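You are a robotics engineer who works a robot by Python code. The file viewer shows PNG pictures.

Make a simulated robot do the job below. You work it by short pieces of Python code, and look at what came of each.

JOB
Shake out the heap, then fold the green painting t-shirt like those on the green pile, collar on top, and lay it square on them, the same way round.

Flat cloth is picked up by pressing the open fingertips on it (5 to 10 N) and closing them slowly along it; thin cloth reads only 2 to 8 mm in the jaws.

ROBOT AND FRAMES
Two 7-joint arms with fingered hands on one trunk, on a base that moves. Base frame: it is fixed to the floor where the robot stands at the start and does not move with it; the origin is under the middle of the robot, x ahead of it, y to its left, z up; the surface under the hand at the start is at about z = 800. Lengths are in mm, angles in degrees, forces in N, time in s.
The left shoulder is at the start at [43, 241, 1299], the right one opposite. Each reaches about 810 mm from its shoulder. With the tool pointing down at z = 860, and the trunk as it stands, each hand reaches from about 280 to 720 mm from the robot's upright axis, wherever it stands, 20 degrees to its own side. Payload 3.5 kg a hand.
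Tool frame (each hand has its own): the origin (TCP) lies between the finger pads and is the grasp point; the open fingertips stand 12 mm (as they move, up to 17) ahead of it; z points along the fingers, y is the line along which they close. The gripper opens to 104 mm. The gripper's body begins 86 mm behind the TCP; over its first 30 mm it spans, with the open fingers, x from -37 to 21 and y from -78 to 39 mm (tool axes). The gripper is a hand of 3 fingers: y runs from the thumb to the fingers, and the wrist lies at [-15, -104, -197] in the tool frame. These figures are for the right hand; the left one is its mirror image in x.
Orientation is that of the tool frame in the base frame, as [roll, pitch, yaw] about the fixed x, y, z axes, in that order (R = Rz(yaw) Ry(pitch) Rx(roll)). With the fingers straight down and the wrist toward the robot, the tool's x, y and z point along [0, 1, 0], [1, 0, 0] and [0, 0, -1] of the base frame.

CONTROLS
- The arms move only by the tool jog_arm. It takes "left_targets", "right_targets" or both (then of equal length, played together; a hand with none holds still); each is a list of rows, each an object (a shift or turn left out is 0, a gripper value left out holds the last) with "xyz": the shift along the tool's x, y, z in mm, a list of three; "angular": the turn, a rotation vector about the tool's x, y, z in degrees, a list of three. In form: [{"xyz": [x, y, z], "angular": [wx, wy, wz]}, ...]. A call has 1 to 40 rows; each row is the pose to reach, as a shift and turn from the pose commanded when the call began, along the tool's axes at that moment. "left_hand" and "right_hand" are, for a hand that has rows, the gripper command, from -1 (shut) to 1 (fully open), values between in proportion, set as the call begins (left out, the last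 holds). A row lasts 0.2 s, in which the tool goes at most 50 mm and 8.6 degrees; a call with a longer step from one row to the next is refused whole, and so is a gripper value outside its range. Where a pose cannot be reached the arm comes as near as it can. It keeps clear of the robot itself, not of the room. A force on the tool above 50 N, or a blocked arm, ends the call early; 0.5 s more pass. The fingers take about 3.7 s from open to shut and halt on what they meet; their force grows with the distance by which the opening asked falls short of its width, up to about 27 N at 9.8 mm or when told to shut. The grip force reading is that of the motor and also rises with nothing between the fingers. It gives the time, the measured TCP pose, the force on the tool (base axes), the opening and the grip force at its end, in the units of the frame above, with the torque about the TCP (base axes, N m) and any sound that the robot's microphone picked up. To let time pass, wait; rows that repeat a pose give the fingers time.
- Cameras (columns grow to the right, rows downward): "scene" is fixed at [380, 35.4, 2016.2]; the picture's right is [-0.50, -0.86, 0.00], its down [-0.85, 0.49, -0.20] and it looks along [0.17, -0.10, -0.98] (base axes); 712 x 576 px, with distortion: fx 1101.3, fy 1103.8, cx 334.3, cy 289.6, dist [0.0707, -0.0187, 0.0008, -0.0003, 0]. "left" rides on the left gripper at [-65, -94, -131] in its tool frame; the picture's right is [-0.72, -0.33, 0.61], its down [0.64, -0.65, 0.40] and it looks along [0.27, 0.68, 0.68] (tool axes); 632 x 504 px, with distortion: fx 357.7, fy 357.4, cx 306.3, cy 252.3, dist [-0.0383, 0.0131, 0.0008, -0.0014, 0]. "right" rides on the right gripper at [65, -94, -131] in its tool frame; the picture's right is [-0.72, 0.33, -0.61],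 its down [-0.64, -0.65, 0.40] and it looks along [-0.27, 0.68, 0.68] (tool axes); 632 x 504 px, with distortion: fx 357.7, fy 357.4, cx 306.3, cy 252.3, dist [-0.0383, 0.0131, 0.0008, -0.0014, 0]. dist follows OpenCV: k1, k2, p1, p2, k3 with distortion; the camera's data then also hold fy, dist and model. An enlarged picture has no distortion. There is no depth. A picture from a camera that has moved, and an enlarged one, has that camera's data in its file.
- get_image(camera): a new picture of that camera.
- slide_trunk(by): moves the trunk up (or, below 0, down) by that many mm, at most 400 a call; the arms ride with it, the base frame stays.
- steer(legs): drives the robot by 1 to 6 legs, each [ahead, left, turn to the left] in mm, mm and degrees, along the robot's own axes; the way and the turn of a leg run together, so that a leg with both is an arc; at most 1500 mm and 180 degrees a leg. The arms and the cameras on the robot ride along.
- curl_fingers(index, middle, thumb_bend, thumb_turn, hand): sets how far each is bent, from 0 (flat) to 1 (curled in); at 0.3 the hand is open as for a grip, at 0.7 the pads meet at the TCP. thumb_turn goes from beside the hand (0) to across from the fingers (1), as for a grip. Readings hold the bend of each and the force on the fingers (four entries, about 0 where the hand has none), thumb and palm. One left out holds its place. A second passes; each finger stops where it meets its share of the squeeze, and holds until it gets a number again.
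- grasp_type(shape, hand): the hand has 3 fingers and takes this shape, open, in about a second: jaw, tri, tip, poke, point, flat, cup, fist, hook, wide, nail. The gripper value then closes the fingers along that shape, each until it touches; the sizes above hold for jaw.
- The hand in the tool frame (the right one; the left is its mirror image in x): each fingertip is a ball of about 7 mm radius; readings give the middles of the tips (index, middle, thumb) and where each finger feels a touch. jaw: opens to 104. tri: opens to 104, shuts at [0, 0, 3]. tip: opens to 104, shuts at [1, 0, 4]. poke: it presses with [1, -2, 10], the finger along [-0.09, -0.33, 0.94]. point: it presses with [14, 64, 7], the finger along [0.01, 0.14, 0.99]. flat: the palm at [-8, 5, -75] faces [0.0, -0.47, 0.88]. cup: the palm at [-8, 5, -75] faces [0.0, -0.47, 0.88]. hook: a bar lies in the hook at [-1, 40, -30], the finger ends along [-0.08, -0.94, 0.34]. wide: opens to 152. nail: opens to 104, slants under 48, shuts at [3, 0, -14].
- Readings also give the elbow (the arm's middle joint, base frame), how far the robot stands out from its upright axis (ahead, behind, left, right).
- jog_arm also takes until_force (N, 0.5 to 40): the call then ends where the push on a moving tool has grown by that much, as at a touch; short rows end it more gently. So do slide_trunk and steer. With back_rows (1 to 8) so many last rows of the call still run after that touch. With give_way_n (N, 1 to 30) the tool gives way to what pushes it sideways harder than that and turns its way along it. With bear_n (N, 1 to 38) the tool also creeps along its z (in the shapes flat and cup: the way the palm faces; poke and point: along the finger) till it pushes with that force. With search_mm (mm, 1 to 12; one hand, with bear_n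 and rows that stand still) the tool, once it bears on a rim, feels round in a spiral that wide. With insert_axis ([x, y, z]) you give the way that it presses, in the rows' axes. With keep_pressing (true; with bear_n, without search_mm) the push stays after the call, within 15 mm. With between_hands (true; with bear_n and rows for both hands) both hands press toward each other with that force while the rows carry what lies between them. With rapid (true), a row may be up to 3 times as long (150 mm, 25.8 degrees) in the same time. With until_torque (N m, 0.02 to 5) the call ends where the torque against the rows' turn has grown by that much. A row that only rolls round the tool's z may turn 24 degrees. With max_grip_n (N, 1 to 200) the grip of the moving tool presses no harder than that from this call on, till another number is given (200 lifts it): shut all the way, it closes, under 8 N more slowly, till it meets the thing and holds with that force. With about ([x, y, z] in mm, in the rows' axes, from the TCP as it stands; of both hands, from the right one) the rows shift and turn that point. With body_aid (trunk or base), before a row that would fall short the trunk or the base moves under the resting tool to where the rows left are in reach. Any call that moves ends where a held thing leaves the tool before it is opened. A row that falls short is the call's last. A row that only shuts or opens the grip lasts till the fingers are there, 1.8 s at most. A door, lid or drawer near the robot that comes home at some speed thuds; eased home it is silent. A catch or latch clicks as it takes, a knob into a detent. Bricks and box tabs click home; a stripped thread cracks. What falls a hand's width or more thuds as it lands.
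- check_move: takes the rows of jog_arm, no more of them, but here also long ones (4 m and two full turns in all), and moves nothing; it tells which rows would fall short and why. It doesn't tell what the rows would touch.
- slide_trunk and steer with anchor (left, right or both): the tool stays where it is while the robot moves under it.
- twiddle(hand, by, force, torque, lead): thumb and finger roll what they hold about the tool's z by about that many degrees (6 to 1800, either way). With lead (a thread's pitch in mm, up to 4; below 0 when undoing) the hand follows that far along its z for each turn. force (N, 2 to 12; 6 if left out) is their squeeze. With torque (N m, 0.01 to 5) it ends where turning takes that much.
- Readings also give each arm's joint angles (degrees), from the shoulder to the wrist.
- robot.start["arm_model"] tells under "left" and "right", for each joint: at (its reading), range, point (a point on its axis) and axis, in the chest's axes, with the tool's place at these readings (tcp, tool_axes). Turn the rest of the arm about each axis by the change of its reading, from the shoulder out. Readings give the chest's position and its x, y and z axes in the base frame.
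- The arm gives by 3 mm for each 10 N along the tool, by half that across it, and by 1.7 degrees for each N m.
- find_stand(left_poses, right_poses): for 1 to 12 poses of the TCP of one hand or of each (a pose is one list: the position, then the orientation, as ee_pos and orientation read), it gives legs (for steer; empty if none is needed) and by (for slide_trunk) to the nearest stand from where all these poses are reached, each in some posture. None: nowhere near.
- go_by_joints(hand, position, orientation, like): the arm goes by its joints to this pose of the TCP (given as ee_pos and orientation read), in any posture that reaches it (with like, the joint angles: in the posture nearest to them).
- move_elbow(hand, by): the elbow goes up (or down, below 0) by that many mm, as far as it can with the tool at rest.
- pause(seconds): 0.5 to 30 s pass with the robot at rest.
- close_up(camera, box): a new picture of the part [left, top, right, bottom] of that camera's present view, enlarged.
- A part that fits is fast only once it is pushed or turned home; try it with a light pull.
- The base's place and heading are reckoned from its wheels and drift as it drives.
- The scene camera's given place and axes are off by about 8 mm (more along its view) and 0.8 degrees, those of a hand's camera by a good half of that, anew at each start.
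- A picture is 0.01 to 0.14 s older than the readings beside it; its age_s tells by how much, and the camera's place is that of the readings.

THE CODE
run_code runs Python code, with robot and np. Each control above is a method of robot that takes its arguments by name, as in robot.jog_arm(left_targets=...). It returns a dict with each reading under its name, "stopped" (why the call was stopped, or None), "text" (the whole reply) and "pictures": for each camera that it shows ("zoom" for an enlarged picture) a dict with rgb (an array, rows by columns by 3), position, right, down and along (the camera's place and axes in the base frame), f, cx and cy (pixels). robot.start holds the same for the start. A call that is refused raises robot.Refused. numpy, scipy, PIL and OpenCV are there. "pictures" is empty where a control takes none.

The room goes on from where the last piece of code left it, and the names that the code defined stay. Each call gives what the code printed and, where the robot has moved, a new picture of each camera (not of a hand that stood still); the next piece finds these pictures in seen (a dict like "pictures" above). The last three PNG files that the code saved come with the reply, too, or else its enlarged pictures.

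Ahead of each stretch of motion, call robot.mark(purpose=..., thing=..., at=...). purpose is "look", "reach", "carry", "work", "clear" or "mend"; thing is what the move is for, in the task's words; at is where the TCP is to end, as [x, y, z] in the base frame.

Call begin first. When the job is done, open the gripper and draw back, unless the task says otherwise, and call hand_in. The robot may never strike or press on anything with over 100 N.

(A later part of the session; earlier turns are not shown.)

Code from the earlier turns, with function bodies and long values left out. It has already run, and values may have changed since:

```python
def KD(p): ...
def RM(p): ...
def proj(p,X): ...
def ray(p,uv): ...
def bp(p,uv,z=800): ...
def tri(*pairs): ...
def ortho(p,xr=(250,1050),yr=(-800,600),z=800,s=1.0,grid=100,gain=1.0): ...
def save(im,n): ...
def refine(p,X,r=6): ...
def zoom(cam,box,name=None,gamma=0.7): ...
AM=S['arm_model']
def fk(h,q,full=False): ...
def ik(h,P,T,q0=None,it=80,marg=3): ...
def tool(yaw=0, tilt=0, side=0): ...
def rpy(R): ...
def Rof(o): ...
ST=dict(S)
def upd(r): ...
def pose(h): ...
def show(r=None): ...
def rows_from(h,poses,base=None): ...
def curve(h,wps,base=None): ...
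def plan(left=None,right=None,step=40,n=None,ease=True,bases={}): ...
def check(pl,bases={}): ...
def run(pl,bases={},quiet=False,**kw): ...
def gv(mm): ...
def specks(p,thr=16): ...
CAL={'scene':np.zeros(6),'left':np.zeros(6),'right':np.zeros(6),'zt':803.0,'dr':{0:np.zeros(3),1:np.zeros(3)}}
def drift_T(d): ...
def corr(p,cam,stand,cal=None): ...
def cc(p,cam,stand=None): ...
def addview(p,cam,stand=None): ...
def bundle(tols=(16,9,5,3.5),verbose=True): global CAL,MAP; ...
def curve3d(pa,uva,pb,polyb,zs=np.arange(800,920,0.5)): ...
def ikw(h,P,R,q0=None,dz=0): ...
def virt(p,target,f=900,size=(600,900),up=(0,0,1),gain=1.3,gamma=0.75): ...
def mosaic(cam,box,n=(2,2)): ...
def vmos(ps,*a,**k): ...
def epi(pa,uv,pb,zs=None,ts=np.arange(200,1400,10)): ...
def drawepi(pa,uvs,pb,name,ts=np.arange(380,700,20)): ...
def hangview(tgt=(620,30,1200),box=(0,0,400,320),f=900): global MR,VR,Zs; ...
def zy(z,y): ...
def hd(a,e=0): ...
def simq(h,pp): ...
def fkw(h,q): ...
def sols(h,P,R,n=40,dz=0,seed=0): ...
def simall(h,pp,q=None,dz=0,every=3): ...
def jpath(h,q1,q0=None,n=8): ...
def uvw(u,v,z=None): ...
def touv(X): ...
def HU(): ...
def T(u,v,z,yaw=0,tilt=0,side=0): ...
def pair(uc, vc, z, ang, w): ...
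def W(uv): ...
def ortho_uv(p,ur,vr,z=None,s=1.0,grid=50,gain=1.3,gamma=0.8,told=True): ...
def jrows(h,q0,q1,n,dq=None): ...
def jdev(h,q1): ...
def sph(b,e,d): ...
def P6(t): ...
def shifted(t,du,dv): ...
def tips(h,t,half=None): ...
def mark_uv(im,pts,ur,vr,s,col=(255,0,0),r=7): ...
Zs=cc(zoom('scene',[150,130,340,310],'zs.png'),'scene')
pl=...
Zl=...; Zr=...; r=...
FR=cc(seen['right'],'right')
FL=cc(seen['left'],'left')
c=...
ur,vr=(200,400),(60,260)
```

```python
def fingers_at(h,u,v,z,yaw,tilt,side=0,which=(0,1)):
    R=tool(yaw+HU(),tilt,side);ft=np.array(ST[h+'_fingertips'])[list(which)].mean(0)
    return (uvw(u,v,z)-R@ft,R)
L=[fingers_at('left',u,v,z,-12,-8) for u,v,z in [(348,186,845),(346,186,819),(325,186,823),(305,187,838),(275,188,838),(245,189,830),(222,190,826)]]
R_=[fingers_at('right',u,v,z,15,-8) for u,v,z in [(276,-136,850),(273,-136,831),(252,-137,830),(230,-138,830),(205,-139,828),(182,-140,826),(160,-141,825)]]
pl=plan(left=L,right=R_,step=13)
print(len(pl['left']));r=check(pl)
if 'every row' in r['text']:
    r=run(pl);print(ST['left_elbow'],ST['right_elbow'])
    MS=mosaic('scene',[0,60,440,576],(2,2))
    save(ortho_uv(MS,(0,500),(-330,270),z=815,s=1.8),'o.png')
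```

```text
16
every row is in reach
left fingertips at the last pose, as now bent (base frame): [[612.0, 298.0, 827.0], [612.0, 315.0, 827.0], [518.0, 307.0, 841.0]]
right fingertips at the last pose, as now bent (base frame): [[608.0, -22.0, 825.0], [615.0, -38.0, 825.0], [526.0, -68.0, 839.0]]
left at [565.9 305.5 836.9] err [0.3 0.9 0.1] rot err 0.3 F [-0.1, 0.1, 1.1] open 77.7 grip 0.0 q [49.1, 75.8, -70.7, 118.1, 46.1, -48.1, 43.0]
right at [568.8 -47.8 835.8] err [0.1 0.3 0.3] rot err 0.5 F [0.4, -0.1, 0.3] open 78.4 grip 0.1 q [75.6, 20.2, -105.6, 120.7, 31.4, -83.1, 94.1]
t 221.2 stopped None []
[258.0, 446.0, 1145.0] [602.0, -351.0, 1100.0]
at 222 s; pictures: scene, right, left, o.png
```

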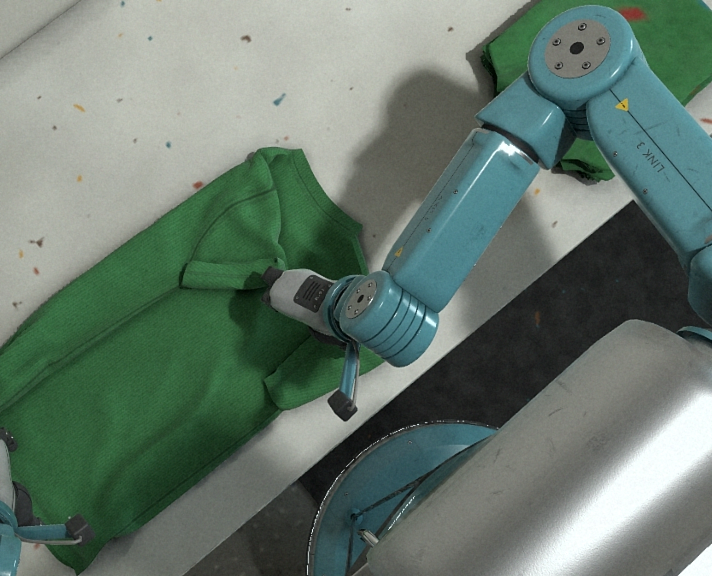

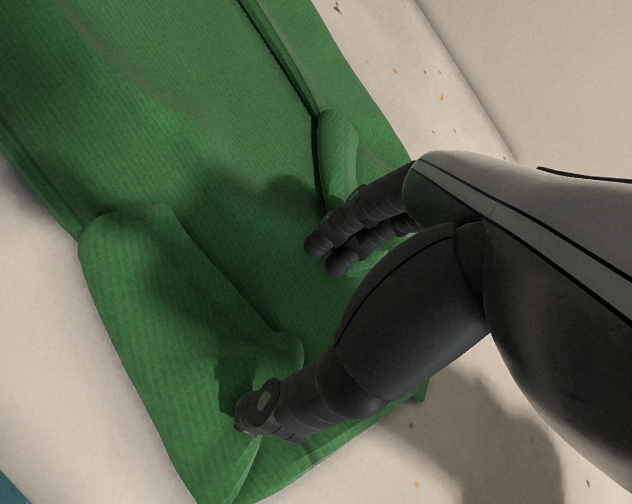

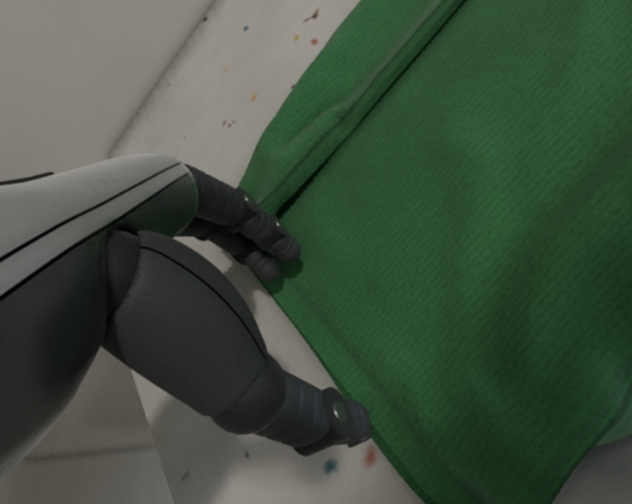

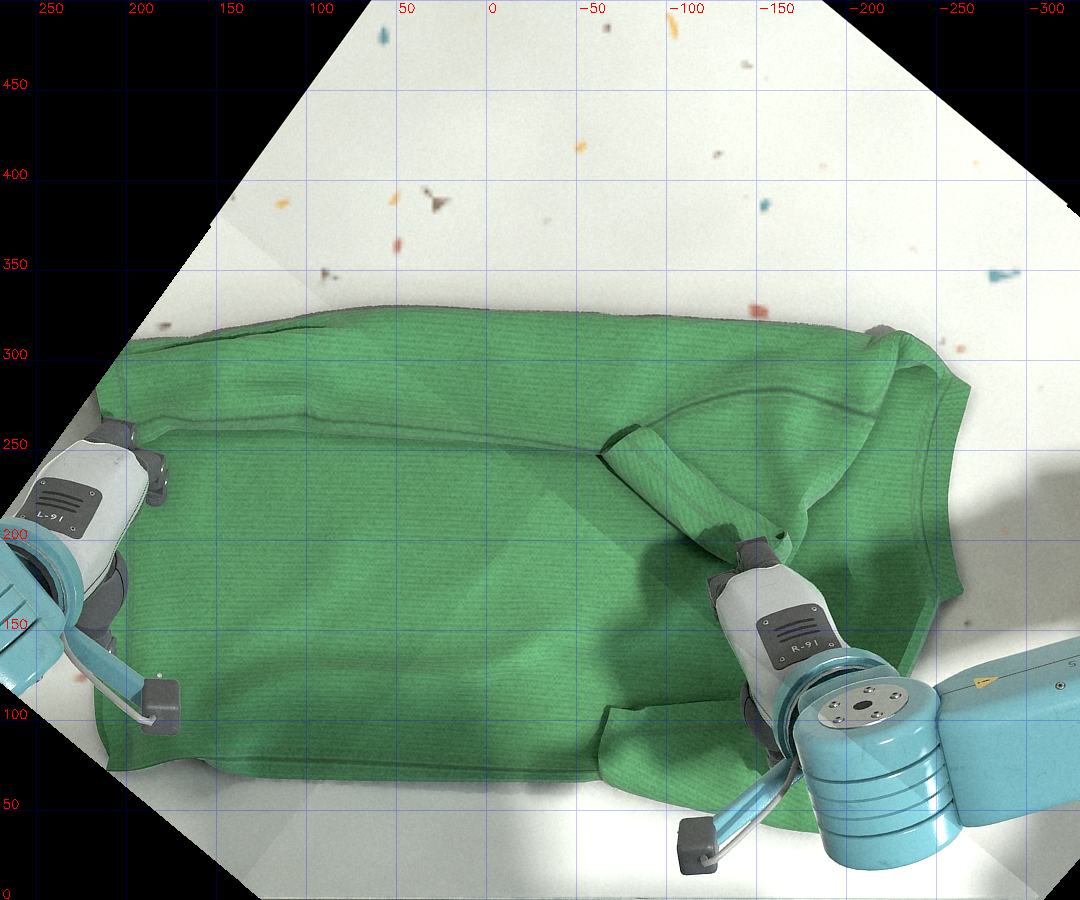

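```python
pl=plan(left=[fingers_at('left',222,205,860,-20,-8),fingers_at('left',235,235,880,-45,-5)],right=[fingers_at('right',185,-135,872,0,-8),fingers_at('right',256,-112,868,-25,-8)],step=35)
r=check({'left':pl['left']+[pl['left'][-1]]*2,'right':pl['right']+[fingers_at('right',256,-112,822,-25,-8),fingers_at('right',180,-62,822,-25,-8)]})
if 'every row' in r['text']:
    r=run(pl);print(ST['left_elbow'],ST['right_elbow'])
    Zr=cc(zoom('right',[130,230,430,480],'zr.png',0.6),'right');Zl=cc(zoom('left',[230,170,530,420],'zl.png',0.6),'left');Zs=cc(zoom('scene',[150,130,340,310],'zs.png'),'scene')
```

```text
every row is in reach
left fingertips at the last pose, as now bent (base frame): [[611.0, 345.0, 880.0], [621.0, 359.0, 880.0], [537.0, 404.0, 890.0]]
right fingertips at the last pose, as now bent (base frame): [[619.0, 59.0, 822.0], [615.0, 43.0, 822.0], [527.0, 77.0, 836.0]]
left at [576.8 376.  888.4] err [ 0.5 -0.8  0. ] rot err 0.2 F [-0.1, -0.5, 0.2] open 77.7 grip 0.1 q [55.7, 80.8, -66.1, 100.1, 99.3, -46.8, -35.0]
right at [657.2  28.7 877.9] err [ 0.7 -0.8 -0.6] rot err 0.3 F [-0.4, -0.1, 0.0] open 78.4 grip 0.2 q [76.0, 0.5, -90.7, 88.3, 42.4, -99.8, 111.2]
t 223.7 stopped None []
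[246.0, 452.0, 1173.0] [595.0, -245.0, 1105.0]
at 224 s; pictures: scene, right, left, zr.png, zl.png, zs.png
```

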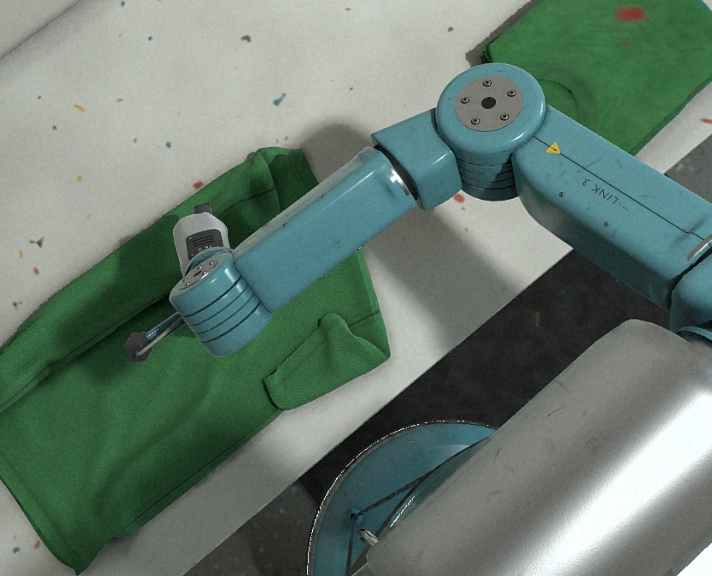

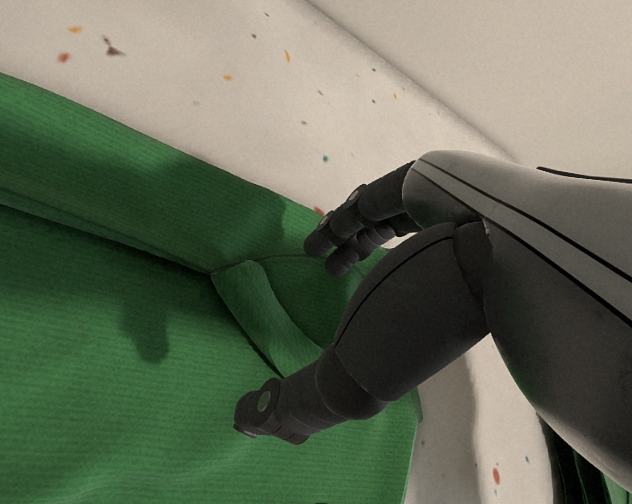

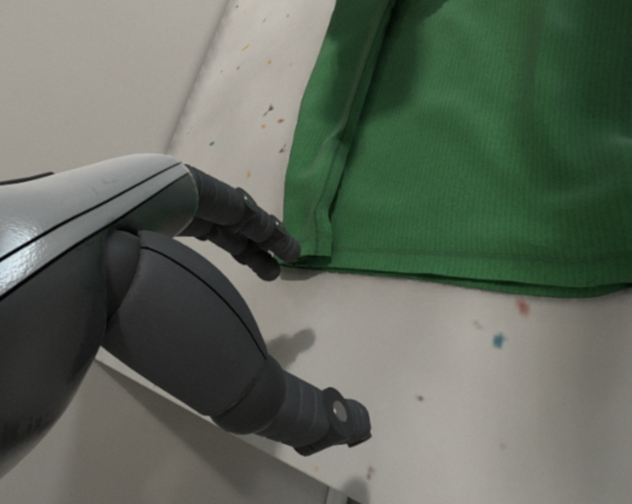

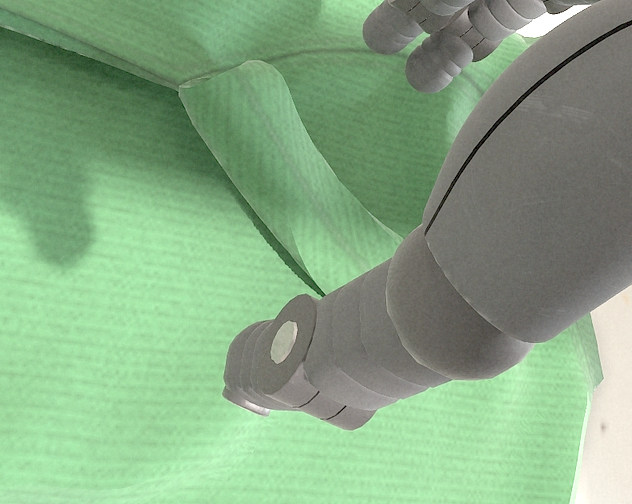

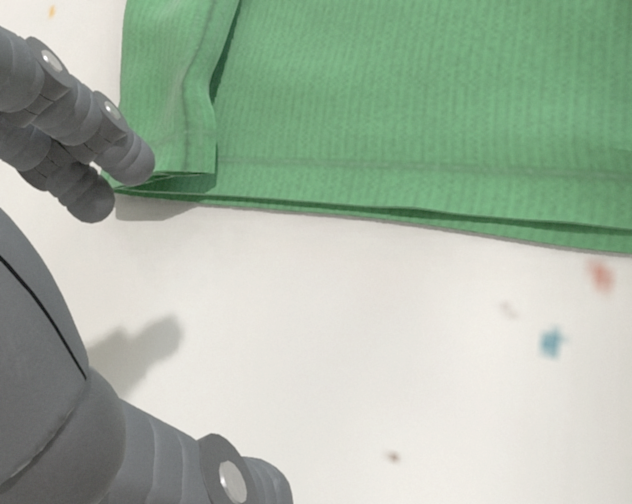

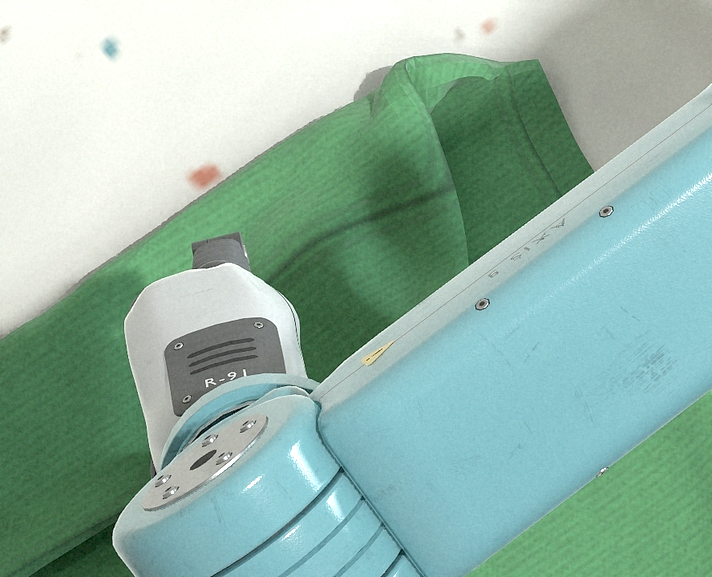

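```python
R_=[fingers_at('right',u,v,z,-25,-8) for u,v,z in [(259,-112,840),(257,-111,820),(238,-98,820),(218,-85,821),(198,-72,821),(178,-60,822)]]
L=[T(92,192,868,-15,5)]
pl=plan(left=L,right=R_,step=13)
print(len(pl['left']));r=check(pl)
if 'every row' in r['text']:
    r=run(pl,left_hand=gv(34));print(ST['left_elbow'],ST['right_elbow'])
    Zl=cc(zoom('left',[230,220,530,470],'zl.png',0.6),'left');Zs=cc(zoom('scene',[150,130,420,430],'zs.png'),'scene')
```

```text
16
every row is in reach
left fingertips at the last pose, as now bent (base frame): [[530.0, 275.0, 868.0], [531.0, 292.0, 868.0], [436.0, 289.0, 861.0]]
right fingertips at the last pose, as now bent (base frame): [[616.0, 61.0, 822.0], [612.0, 45.0, 822.0], [524.0, 79.0, 837.0]]
left at [483.  284.7 868.4] err [-0.6  0.4  0.4] rot err 0.1 F [0.4, 0.7, 0.0] open 34.6 grip 0.0 q [47.7, 95.9, -86.9, 139.4, 4.9, -33.8, 75.6]
right at [570.   66.8 832.8] err [-0.3  0.4  0.3] rot err 0.2 F [0.6, -0.2, 0.1] open 78.4 grip 0.1 q [66.2, -9.4, -94.7, 86.9, 34.8, -104.4, 119.7]
t 227.2 stopped None []
[182.0, 449.0, 1216.0] [555.0, -201.0, 1061.0]
at 227 s; pictures: scene, right, left, zl.png, zs.png
```

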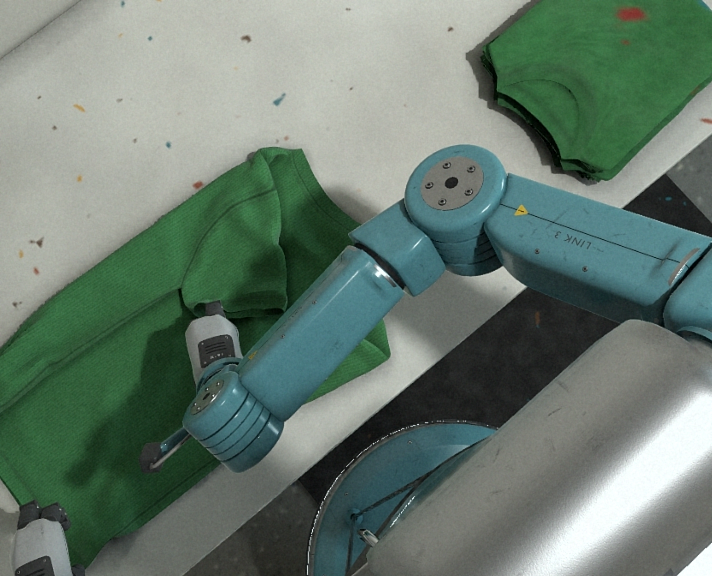

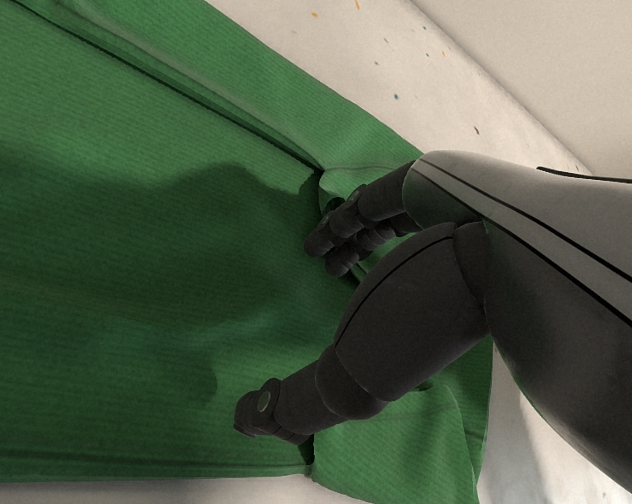

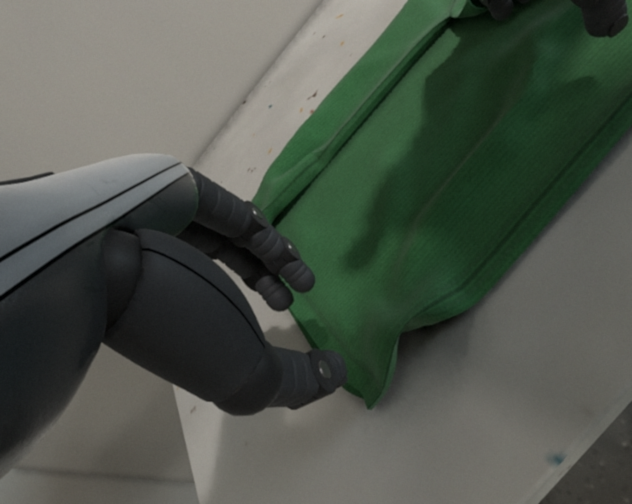

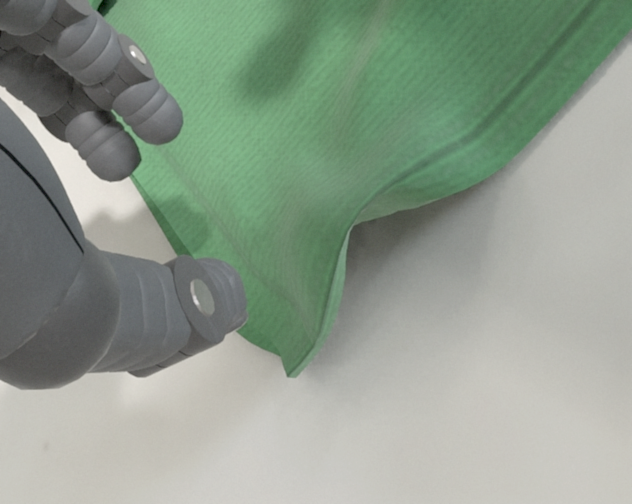

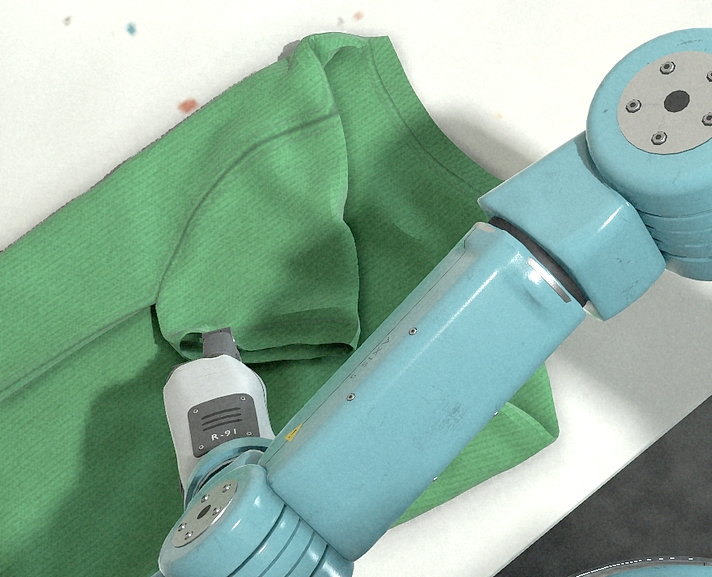

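```python
show()
MS=mosaic('scene',[0,60,440,576],(2,2)); save(ortho_uv(MS,(0,500),(-330,270),z=815,s=1.8),'o.png')
r=robot.get_image(camera='scene'); save(r['pictures']['scene']['rgb'],'s.png')
```

```text
left [483.0, 284.7, 868.4] [174.9, -0.1, 85.6] F [0.4, 0.7, 0.0] open 34.6 grip 0.0 q [47.7, 95.9, -86.9, 139.4, 4.9, -33.8, 75.6] elb [182.0, 449.0, 1216.0]
right [570.0, 66.8, 832.8] [-172.1, 0.0, 75.4] F [0.6, -0.2, 0.1] open 78.4 grip 0.1 q [66.2, -9.4, -94.7, 86.9, 34.8, -104.4, 119.7] elb [555.0, -201.0, 1061.0]
t 227.2 stopped None base [217.4, -94.3, 10.4] chest [260.0, -88.7, 1215.3] [-310.0, 444.0]
at 227 s; pictures: o.png, s.png
```

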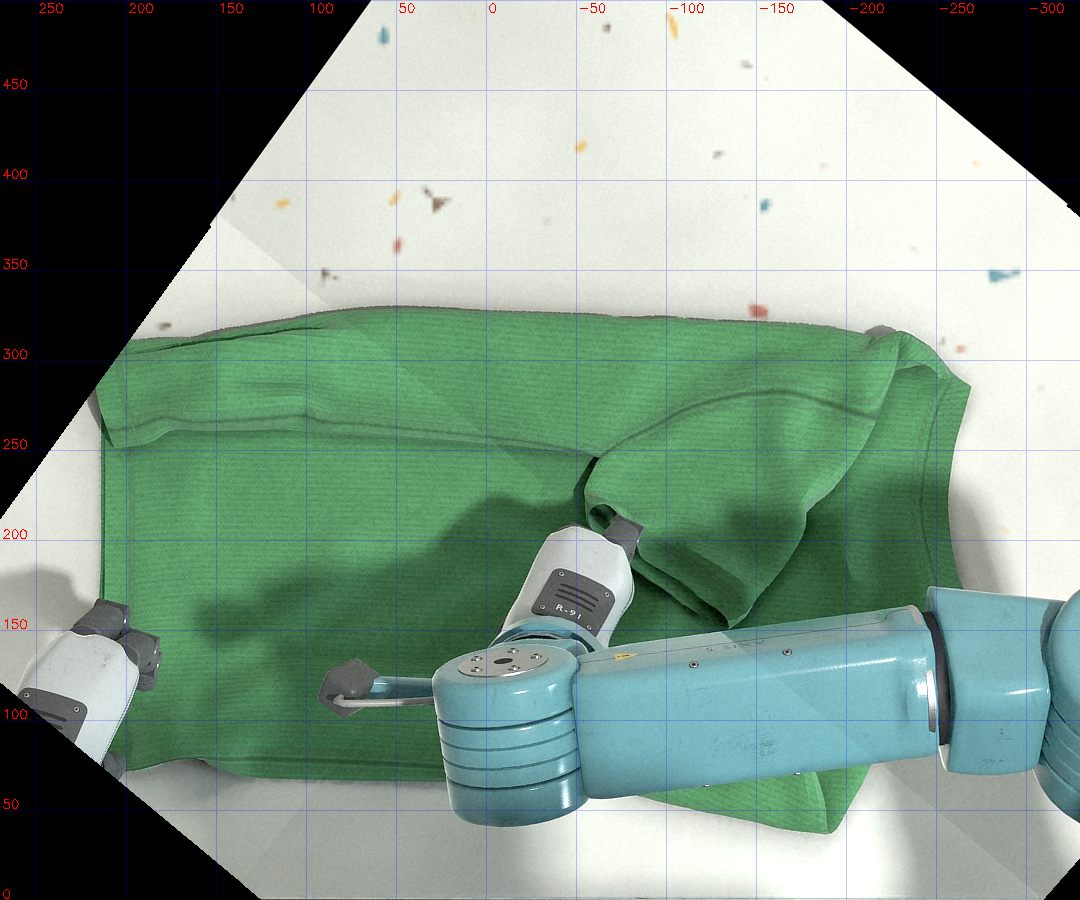

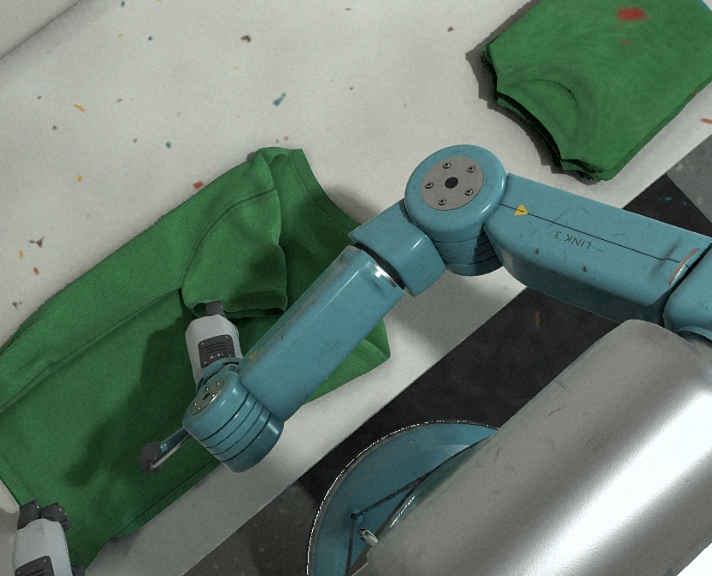

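```python
MR=mosaic('right',[0,0,632,504],(2,2)); ML=mosaic('left',[0,0,632,504],(2,2))
save(ortho_uv(MR,(0,350),(-300,150),z=818,s=2.2),'r_o.png')
pr=zoom('right',[0,0,632,504],'r.png'); pl_=zoom('left',[0,0,632,504],'l.png')
print(ST['left_fingertips'],ST['right_fingertips'])
```

```text
[[-6.5, 23.8, 4.2], [10.7, 23.9, 4.3], [0.3, -24.9, 3.0]] [[5.8, 46.7, 3.9], [-11.1, 47.5, 4.1], [-0.2, -48.0, 3.2]]
at 227 s; pictures: r_o.png, r.png, l.png
```

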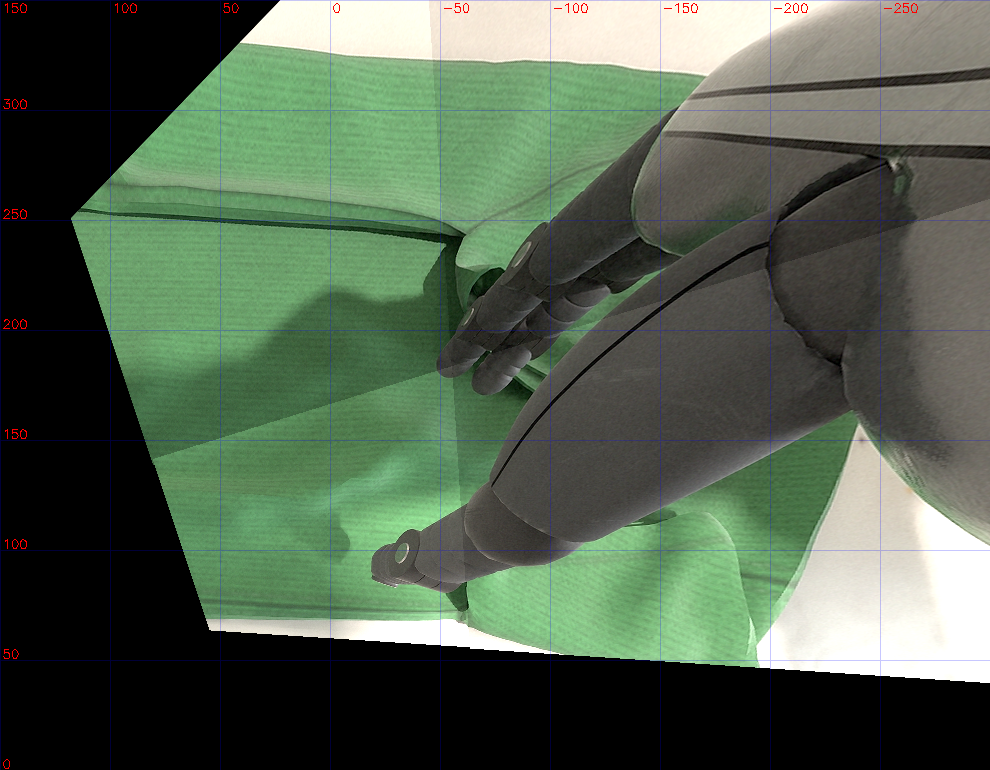

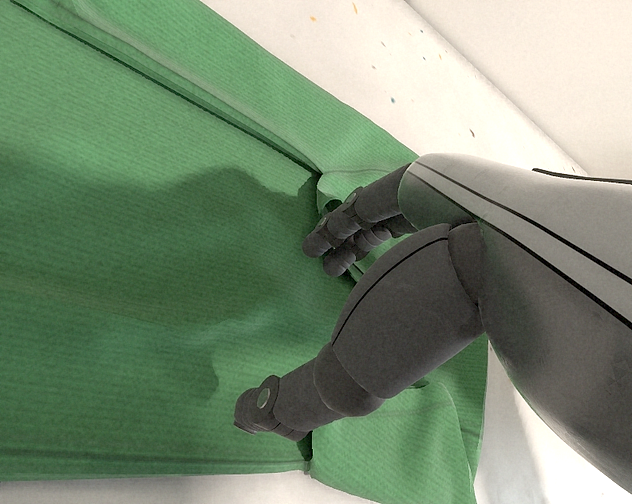

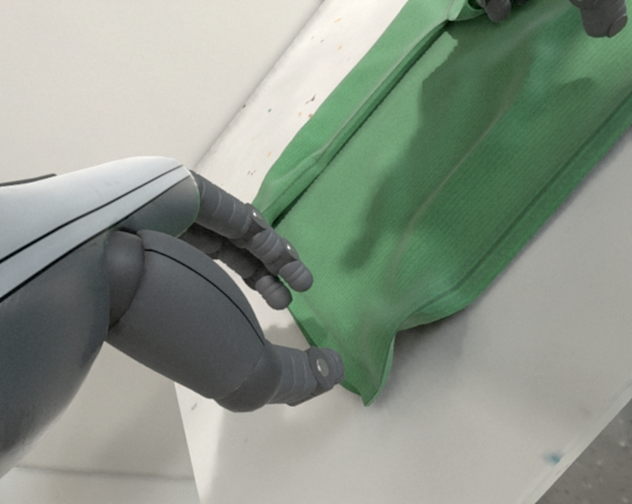

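```python
ZL=cc(zoom('left',[300,240,520,420],'l.png'),'left')
ZS=cc(zoom('scene',[20,450,180,576],'s.png'),'scene')
ZR=cc(zoom('right',[260,320,500,504],'r.png'),'right')
print(ZL['position'],ZS['position'],ZR['position'])
print(touv(ZL['position']),touv(ZS['position']),touv(ZR['position']))
```

```text
[376.54770776 227.88093536 988.188355  ] [ 381.09319595   33.67183319 2020.62318665] [512.09999832 147.32456157 976.76934146]
[-23.52455056 156.13131559 988.188355  ] [ -54.61902193  -35.62626751 2020.62318665] [ 94.98440114  52.11506108 976.76934146]
at 227 s; pictures: l.png, s.png, r.png
```

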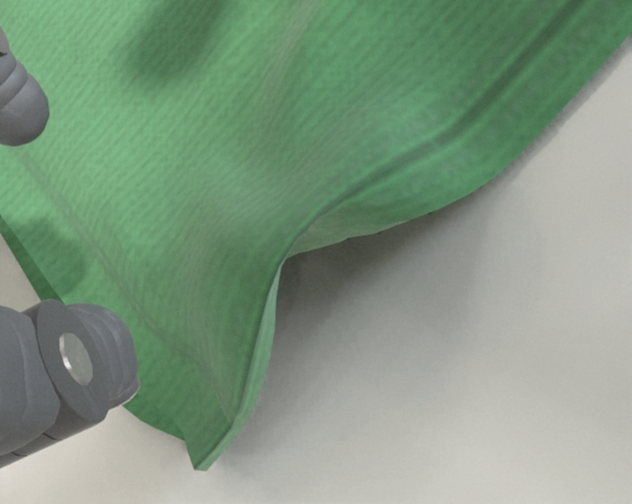

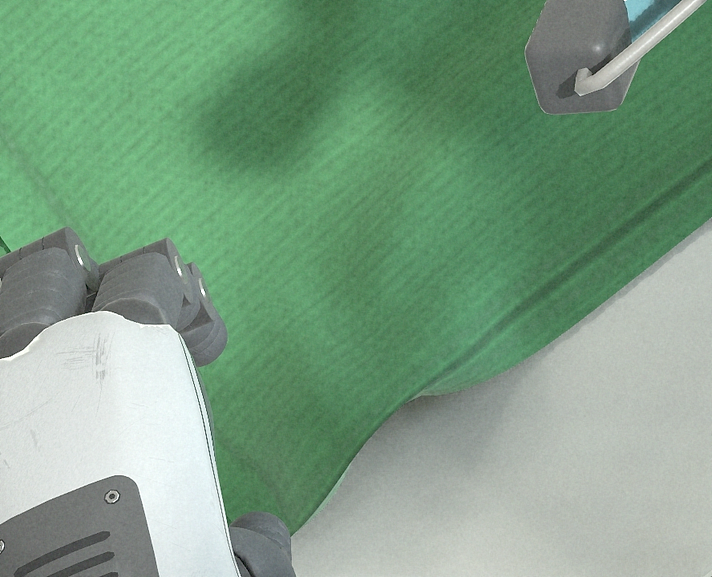

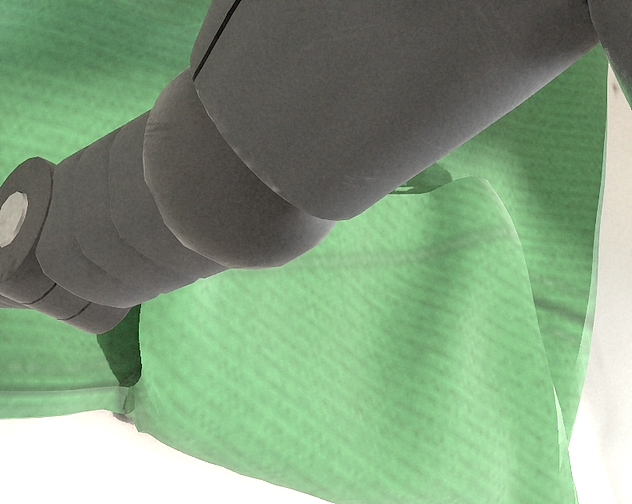

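```python
X,e=tri((ZL,(284,260)),(ZS,(408,401)));print(touv(X),e)
X,e=tri((ZL,(440,140)),(ZS,(500,325)));print(touv(X),e)
for z in (806,815,825,835):
    print(z,'L',touv(bp(ZL,(284,260),z)).round(0),'S',touv(bp(ZS,(408,401),z)).round(0),'corner',touv(bp(ZL,(203,468),z)).round(0),'edge',touv(bp(ZL,(265,370),z)).round(0),touv(bp(ZS,(335,490),z)).round(0), touv(bp(ZL,(480,187),z)).round(0),touv(bp(ZS,(510,365),z)).round(0))
```

```text
[ 78.56729234 164.39530508 823.9       ] [5.5, 5.5]
[ 79.29230057 133.33738559 810.6       ] [0.1, 0.1]
806 L [ 91. 171. 806.] S [ 80. 162. 806.] corner [ 75. 213. 806.] edge [ 79. 190. 806.] [ 74. 188. 806.] [ 70. 136. 806.] [ 71. 138. 806.]
815 L [ 86. 171. 815.] S [ 79. 160. 815.] corner [ 71. 210. 815.] edge [ 74. 188. 815.] [ 73. 186. 815.] [ 65. 137. 815.] [ 70. 136. 815.]
825 L [ 79. 170. 825.] S [ 78. 159. 825.] corner [ 65. 207. 825.] edge [ 68. 187. 825.] [ 72. 184. 825.] [ 60. 138. 825.] [ 69. 135. 825.]
835 L [ 73. 169. 835.] S [ 76. 157. 835.] corner [ 60. 204. 835.] edge [ 63. 185. 835.] [ 71. 182. 835.] [ 55. 139. 835.] [ 68. 134. 835.]
at 227 s; pictures: none, as the robot has not moved
```

```python
print(AM['right']['range'],AM['left']['range'])
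print('right now',touv(pose('right')[0]))
for nm,ps in (('R a',[T(130,-60,865,-20,-10),T(108,-118,860,-5,-20),T(105,-118,832,-5,-20),T(150,-115,880,5,-15),T(220,-105,870,20,-15),T(255,-100,842,25,-15)]),
           ('R b',[T(130,-60,865,-20,-10),T(108,-118,860,-10,-30),T(105,-118,832,-10,-30),T(150,-115,880,5,-25),T(220,-105,870,20,-20),T(255,-100,842,25,-20)])):
    print(nm);simall('right',ps,every=1)
for nm,ps in (('L a',[T(70,180,860,-12,20),T(72,172,828,-10,35),T(104,170,826,-10,35),T(125,170,862,-8,0),T(160,170,865,-5,-30),T(182,170,845,-5,-50)]),):
    print(nm);simall('left',ps,every=1)
```

```text
[[-66.0, 170.0], [-23.0, 147.0], [-147.0, 147.0], [2.0, 144.0], [-164.0, 164.0], [-115.0, 115.0], [-172.0, 172.0]] [[-66.0, 170.0], [-23.0, 147.0], [-147.0, 147.0], [2.0, 144.0], [-164.0, 164.0], [-115.0, 115.0], [-172.0, 172.0]]
right now [137.15991033 -37.65042023 832.8       ]
R a
   0 [69, -3, -92, 98, 38, -107, 116] 0.1 [575, -229, 1073]
   1 [69, 12, -90, 111, 46, -98, 101] 0.0 [591, -308, 1074]
   2 [67, 12, -92, 109, 43, -95, 101] 0.0 [584, -309, 1061]
   3 [74, 13, -90, 109, 45, -92, 89] 0.1 [602, -310, 1097]
   4 [77, 11, -90, 92, 51, -77, 64] 0.2 [607, -301, 1111]
   5 [76, 8, -91, 79, 53, -68, 51] 0.3 [603, -284, 1104]
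R b
   0 [69, -3, -92, 98, 38, -107, 116] 0.1 [575, -229, 1073]
   1 [67, 12, -84, 105, 55, -97, 99] 0.1 [587, -311, 1066]
   2 [65, 12, -87, 103, 52, -94, 98] 0.0 [581, -312, 1055]
   3 [73, 12, -85, 101, 55, -92, 82] 0.5 [601, -304, 1095]
   4 [76, 9, -86, 86, 55, -80, 58] 0.1 [604, -289, 1106]
   5 [75, 5, -87, 72, 56, -72, 45] 0.3 [599, -268, 1100]
L a
   0 [45, 94, -105, 140, -49, -45, 115] 0.1 [179, 449, 1205]
   1 [38, 81, -112, 127, -74, -67, 131] 0.0 [213, 446, 1144]
   2 [41, 79, -109, 125, -69, -63, 130] 0.0 [223, 445, 1139]
   3 [64, 84, -95, 137, 20, -49, 72] 0.0 [231, 452, 1179]
   4 [78, 65, -91, 111, 70, -71, 45] 0.0 [332, 434, 1162]
   5 [79, 48, -93, 82, 86, -84, 30] 0.0 [408, 391, 1141]
at 227 s; pictures: none, as the robot has not moved
```

```python
robot.mark(purpose='reach',thing='near side of the green t-shirt (hem corner and sleeve cuff)',at=list(uvw(104,171,828)))
pl=plan(left=[T(82,180,858,-12,18),T(74,171,831,-10,35)],right=[T(134,-48,866,-22,-11),T(112,-112,874,-8,-24)],step=30)
r=check(pl)
if 'every row' in r['text']:
    r=run(pl,left_hand=gv(36),right_hand=gv(50))
    print(touv(tips('left',pose('left'))).round(1),touv(tips('right',pose('right'))).round(1))
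    ZR=cc(zoom('right',[150,180,550,504],'r.png'),'right');ZL=cc(zoom('left',[200,200,480,430],'l.png'),'left')
```

```text
every row is in reach
left fingertips at the last pose, as now bent (base frame): [[492.0, 255.0, 841.0], [491.0, 272.0, 841.0], [451.0, 261.0, 814.0]]
right fingertips at the last pose, as now bent (base frame): [[600.0, -3.0, 851.0], [601.0, -20.0, 851.0], [514.0, -13.0, 891.0]]
left at [469.2 260.9 830.6] err [-0.5  0.5 -0.4] rot err 0.3 F [0.7, 0.8, -0.7] open 36.4 grip 0.1 q [35.4, 81.3, -108.6, 127.4, -74.2, -65.4, 130.9]
right at [559.1 -11.  873.7] err [ 0.2 -0.1 -0.3] rot err 0.2 F [0.9, 0.4, 0.9] open 50.4 grip 0.1 q [71.5, 11.1, -88.0, 108.2, 52.6, -97.4, 102.1]
t 229.4 stopped None []
[[ 95.5 161.6 841.3]
 [ 98.5 178.  841.6]
 [ 54.3 175.6 813.5]] [[ 139.6 -110.4  857.2]
 [ 137.9 -126.8  857. ]
 [  81.4 -107.9  885.2]]
at 229 s; pictures: scene, right, left, r.png, l.png
```

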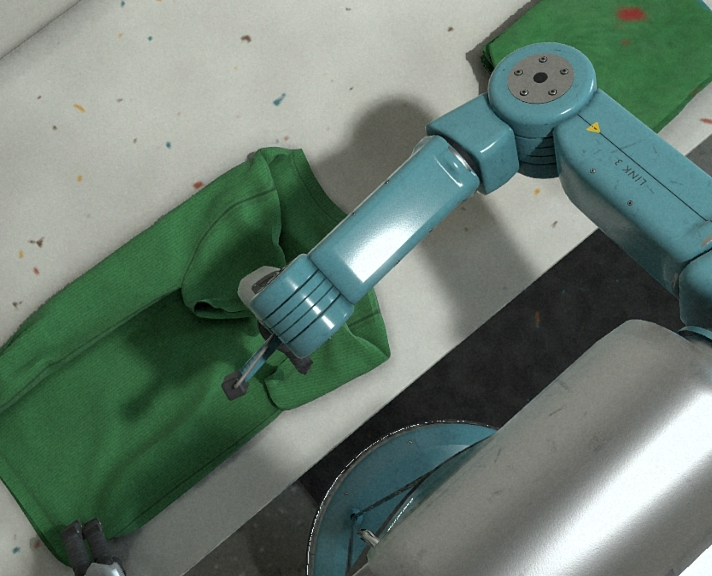

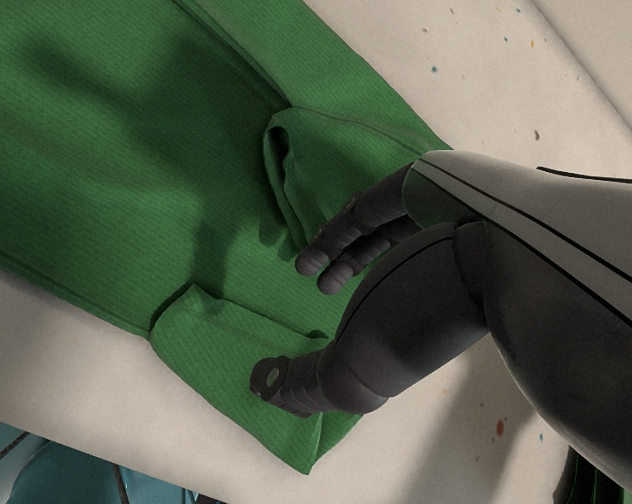

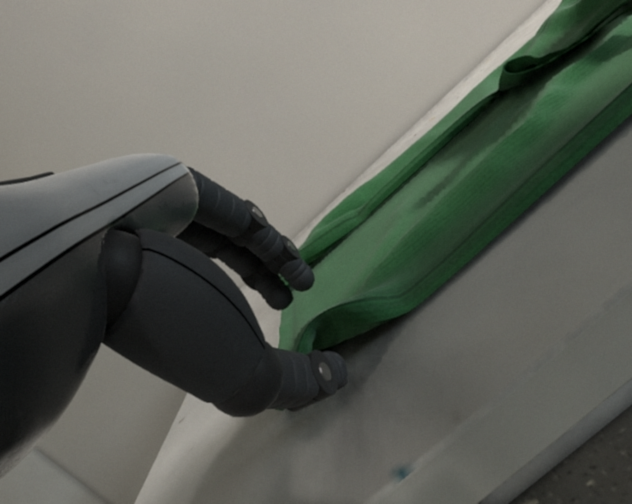

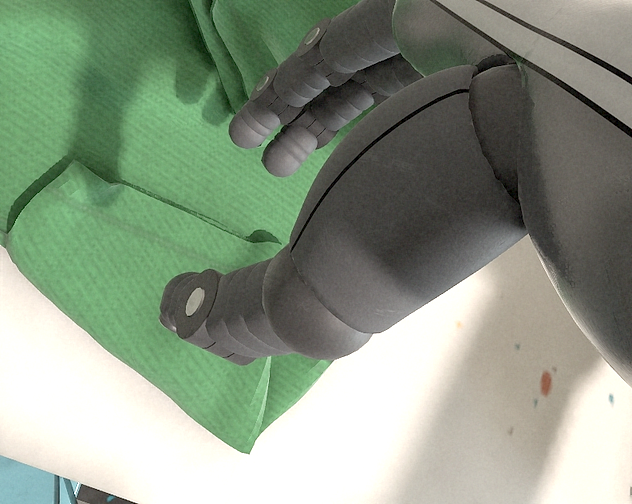

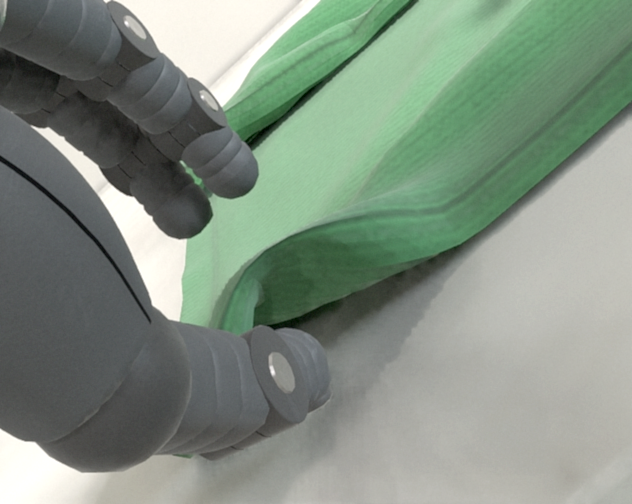

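```python
ZS=cc(zoom('scene',[220,300,400,440],'s.png'),'scene')
for z in (805,812,820,828,835):
    print(z,'archtop',touv(bp(ZL,(275,250),z)).round(0),'lower',touv(bp(ZL,(270,325),z)).round(0),touv(bp(ZL,(370,283),z)).round(0),'| cuff',touv(bp(ZR,(76,160),z)).round(0),touv(bp(ZR,(180,208),z)).round(0),touv(bp(ZR,(280,243),z)).round(0))
pr_old=cc(pr,'right') if False else None
print(touv(ZL['position']),touv(ZR['position']))
```

```text
805 archtop [147. 177. 805.] lower [106. 184. 805.] [ 84. 155. 805.] | cuff [109. -71. 805.] [ 112. -119.  805.] [ 121. -171.  805.]
812 archtop [127. 173. 812.] lower [ 89. 180. 812.] [ 69. 153. 812.] | cuff [108. -70. 812.] [ 111. -117.  812.] [ 120. -167.  812.]
820 archtop [103. 169. 820.] lower [ 70. 175. 820.] [ 52. 151. 820.] | cuff [107. -69. 820.] [ 111. -114.  820.] [ 119. -163.  820.]
828 archtop [ 80. 164. 828.] lower [ 50. 170. 828.] [ 35. 149. 828.] | cuff [106. -68. 828.] [ 110. -112.  828.] [ 117. -158.  828.]
835 archtop [ 59. 161. 835.] lower [ 34. 165. 835.] [ 20. 147. 835.] | cuff [106. -67. 835.] [ 109. -110.  835.] [ 116. -154.  835.]
[-83.19330894 134.16495757 883.6939622 ] [  87.7878573   -45.25654548 1033.30335492]
at 229 s; pictures: s.png
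```

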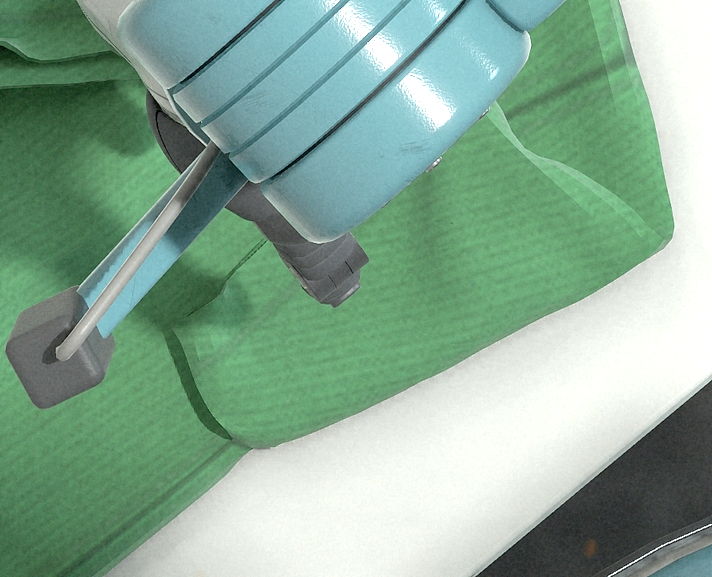

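```python
MR2=mosaic('right',[100,200,450,504],(2,2))
ims=[]
for z in (815,825,835):
    a=ortho_uv(MR,(30,140),(-210,-50),z=z,s=3,grid=20);b=ortho_uv(MR2,(30,140),(-210,-50),z=z,s=3,grid=20,gain=1.8);c=ortho_uv(ZS,(30,140),(-210,-50),z=z,s=3,grid=20,gain=1.6)
    ims.append(np.hstack([a,b,c]))
save(np.vstack(ims),'o.png')
```

```text
at 229 s; pictures: o.png
```

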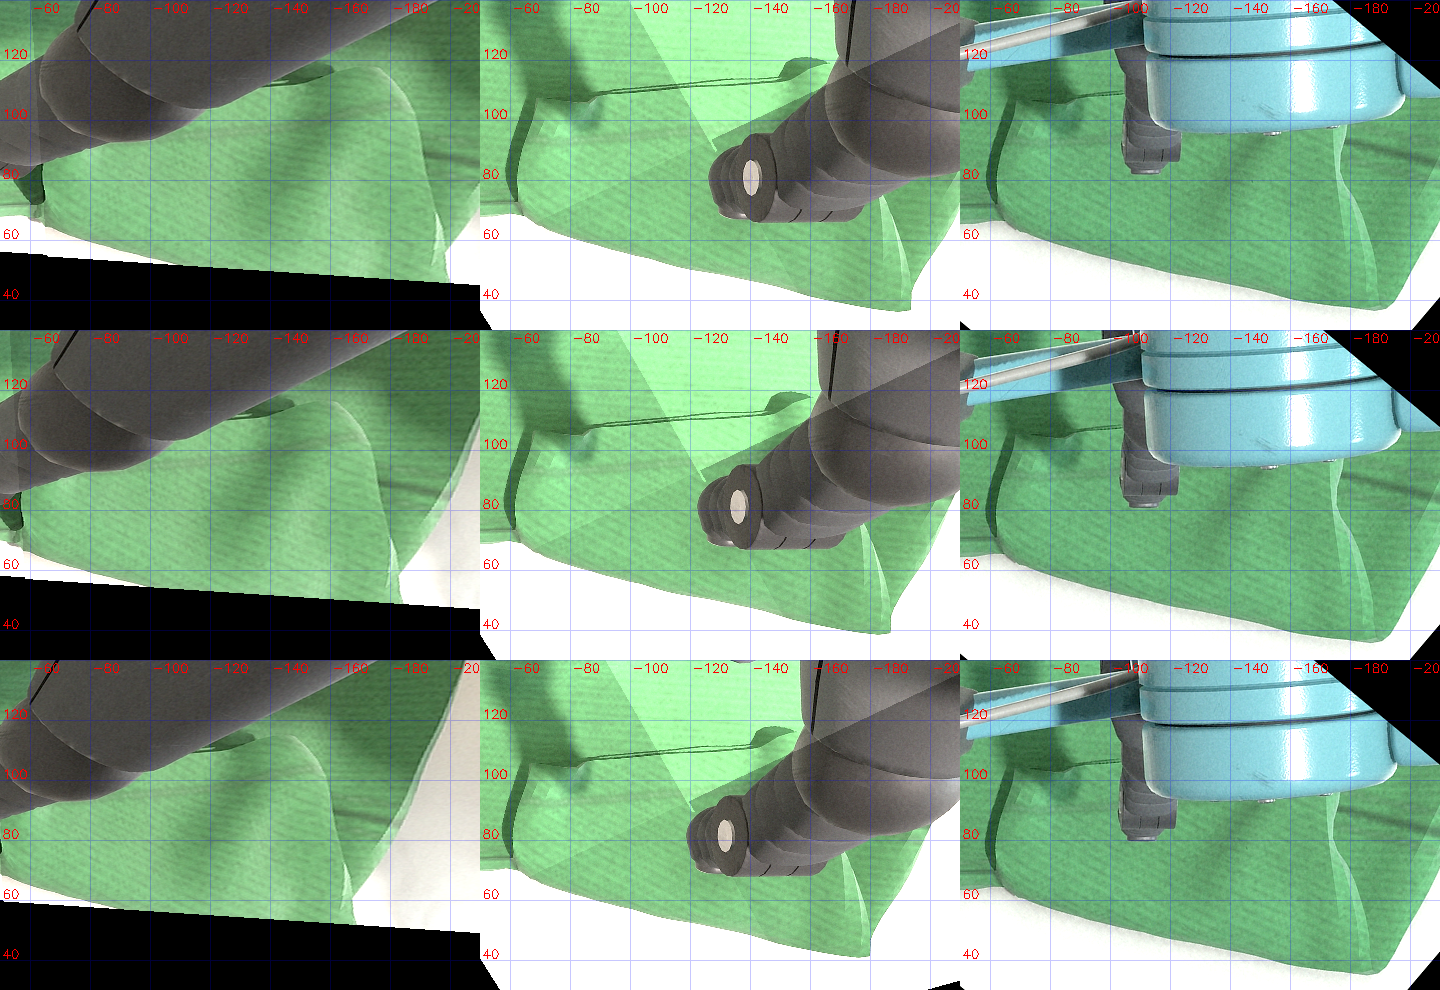

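```python
from scipy.ndimage import gaussian_filter as gf
def hmap(sets,ur,vr,zs,s=3,win=4.0,hp=2.0):
    sc=[]
    for z in zs:
        G=[]
        for p in sets:
            im=ortho_uv(p,ur,vr,z=z,s=s,grid=0,gain=1.0,gamma=1.0).astype(np.float32)
            m=((im[...,1]>im[...,0]*1.25)&(im[...,1]>20)).astype(np.float32)
            g=np.log(im[...,1]+5);g=(gf(g,0.8)-gf(g*m,hp*s)/np.maximum(gf(m,hp*s),1e-3))*m;G.append((g,m))
        tot=0;w=0
        for i in range(len(G)):
            for j in range(i):
                (a,ma),(b,mb)=G[i],G[j];mm=ma*mb
                c=gf(a*b*mm,win*s)/np.sqrt(gf(a*a*mm,win*s)*gf(b*b*mm,win*s)+1e-12);ww=(gf(mm,win*s)>0.6)
                tot=tot+c*ww;w=w+ww
        sc.append(tot/np.maximum(w,1))
    sc=np.array(sc);return np.array(zs)[sc.argmax(0)],sc.max(0)
zs=np.arange(802,850,0.5)
ur,vr=(30,140),(-210,-50)
Z,Cf=hmap([MR,MR2,ZS],ur,vr,zs)
print('     ',*['%4d'%v for v in range(-60,-205,-10)])
for u in range(130,35,-10):
    print('%4d '%u,*[('%4.0f'%Z[int((ur[1]-u)*3),int((vr[1]-v)*3)] if Cf[int((ur[1]-u)*3),int((vr[1]-v)*3)]>0.3 else '   .') for v in range(-60,-205,-10)])
```

```text
-60  -70  -80  -90 -100 -110 -120 -130 -140 -150 -160 -170 -180 -190 -200
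 130     .    .    .    .    .    .    .    .    .    .    .    .    .    .    .
 120     .    .    .  804    .    .    .    .    .    .    .    .    .    .    .
 110   803  807  806  804  802    .    .    .    .    .    .    .    .    .    .
 100   806  814  813  812  811  822    .    .    .    .    .  802    .    .  812
  90   810  814  812  806    .  822  820    .  813  820  824  824    .    .  814
  80   810  818  816  816  814    .    .  814  820  823  823  826    .  840  814
  70   818  818  816  816  816  816  815  816  818  824  823  809  824    .    .
  60     .    .    .  814  816  816  817  818  816  820  818    .  824  822    .
  50     .    .    .    .    .    .    .  816  819  815  820  822  824  822    .
  40     .    .    .    .    .    .    .    .    .    .    .    .  822    .    .
at 229 s; pictures: none, as the robot has not moved
```

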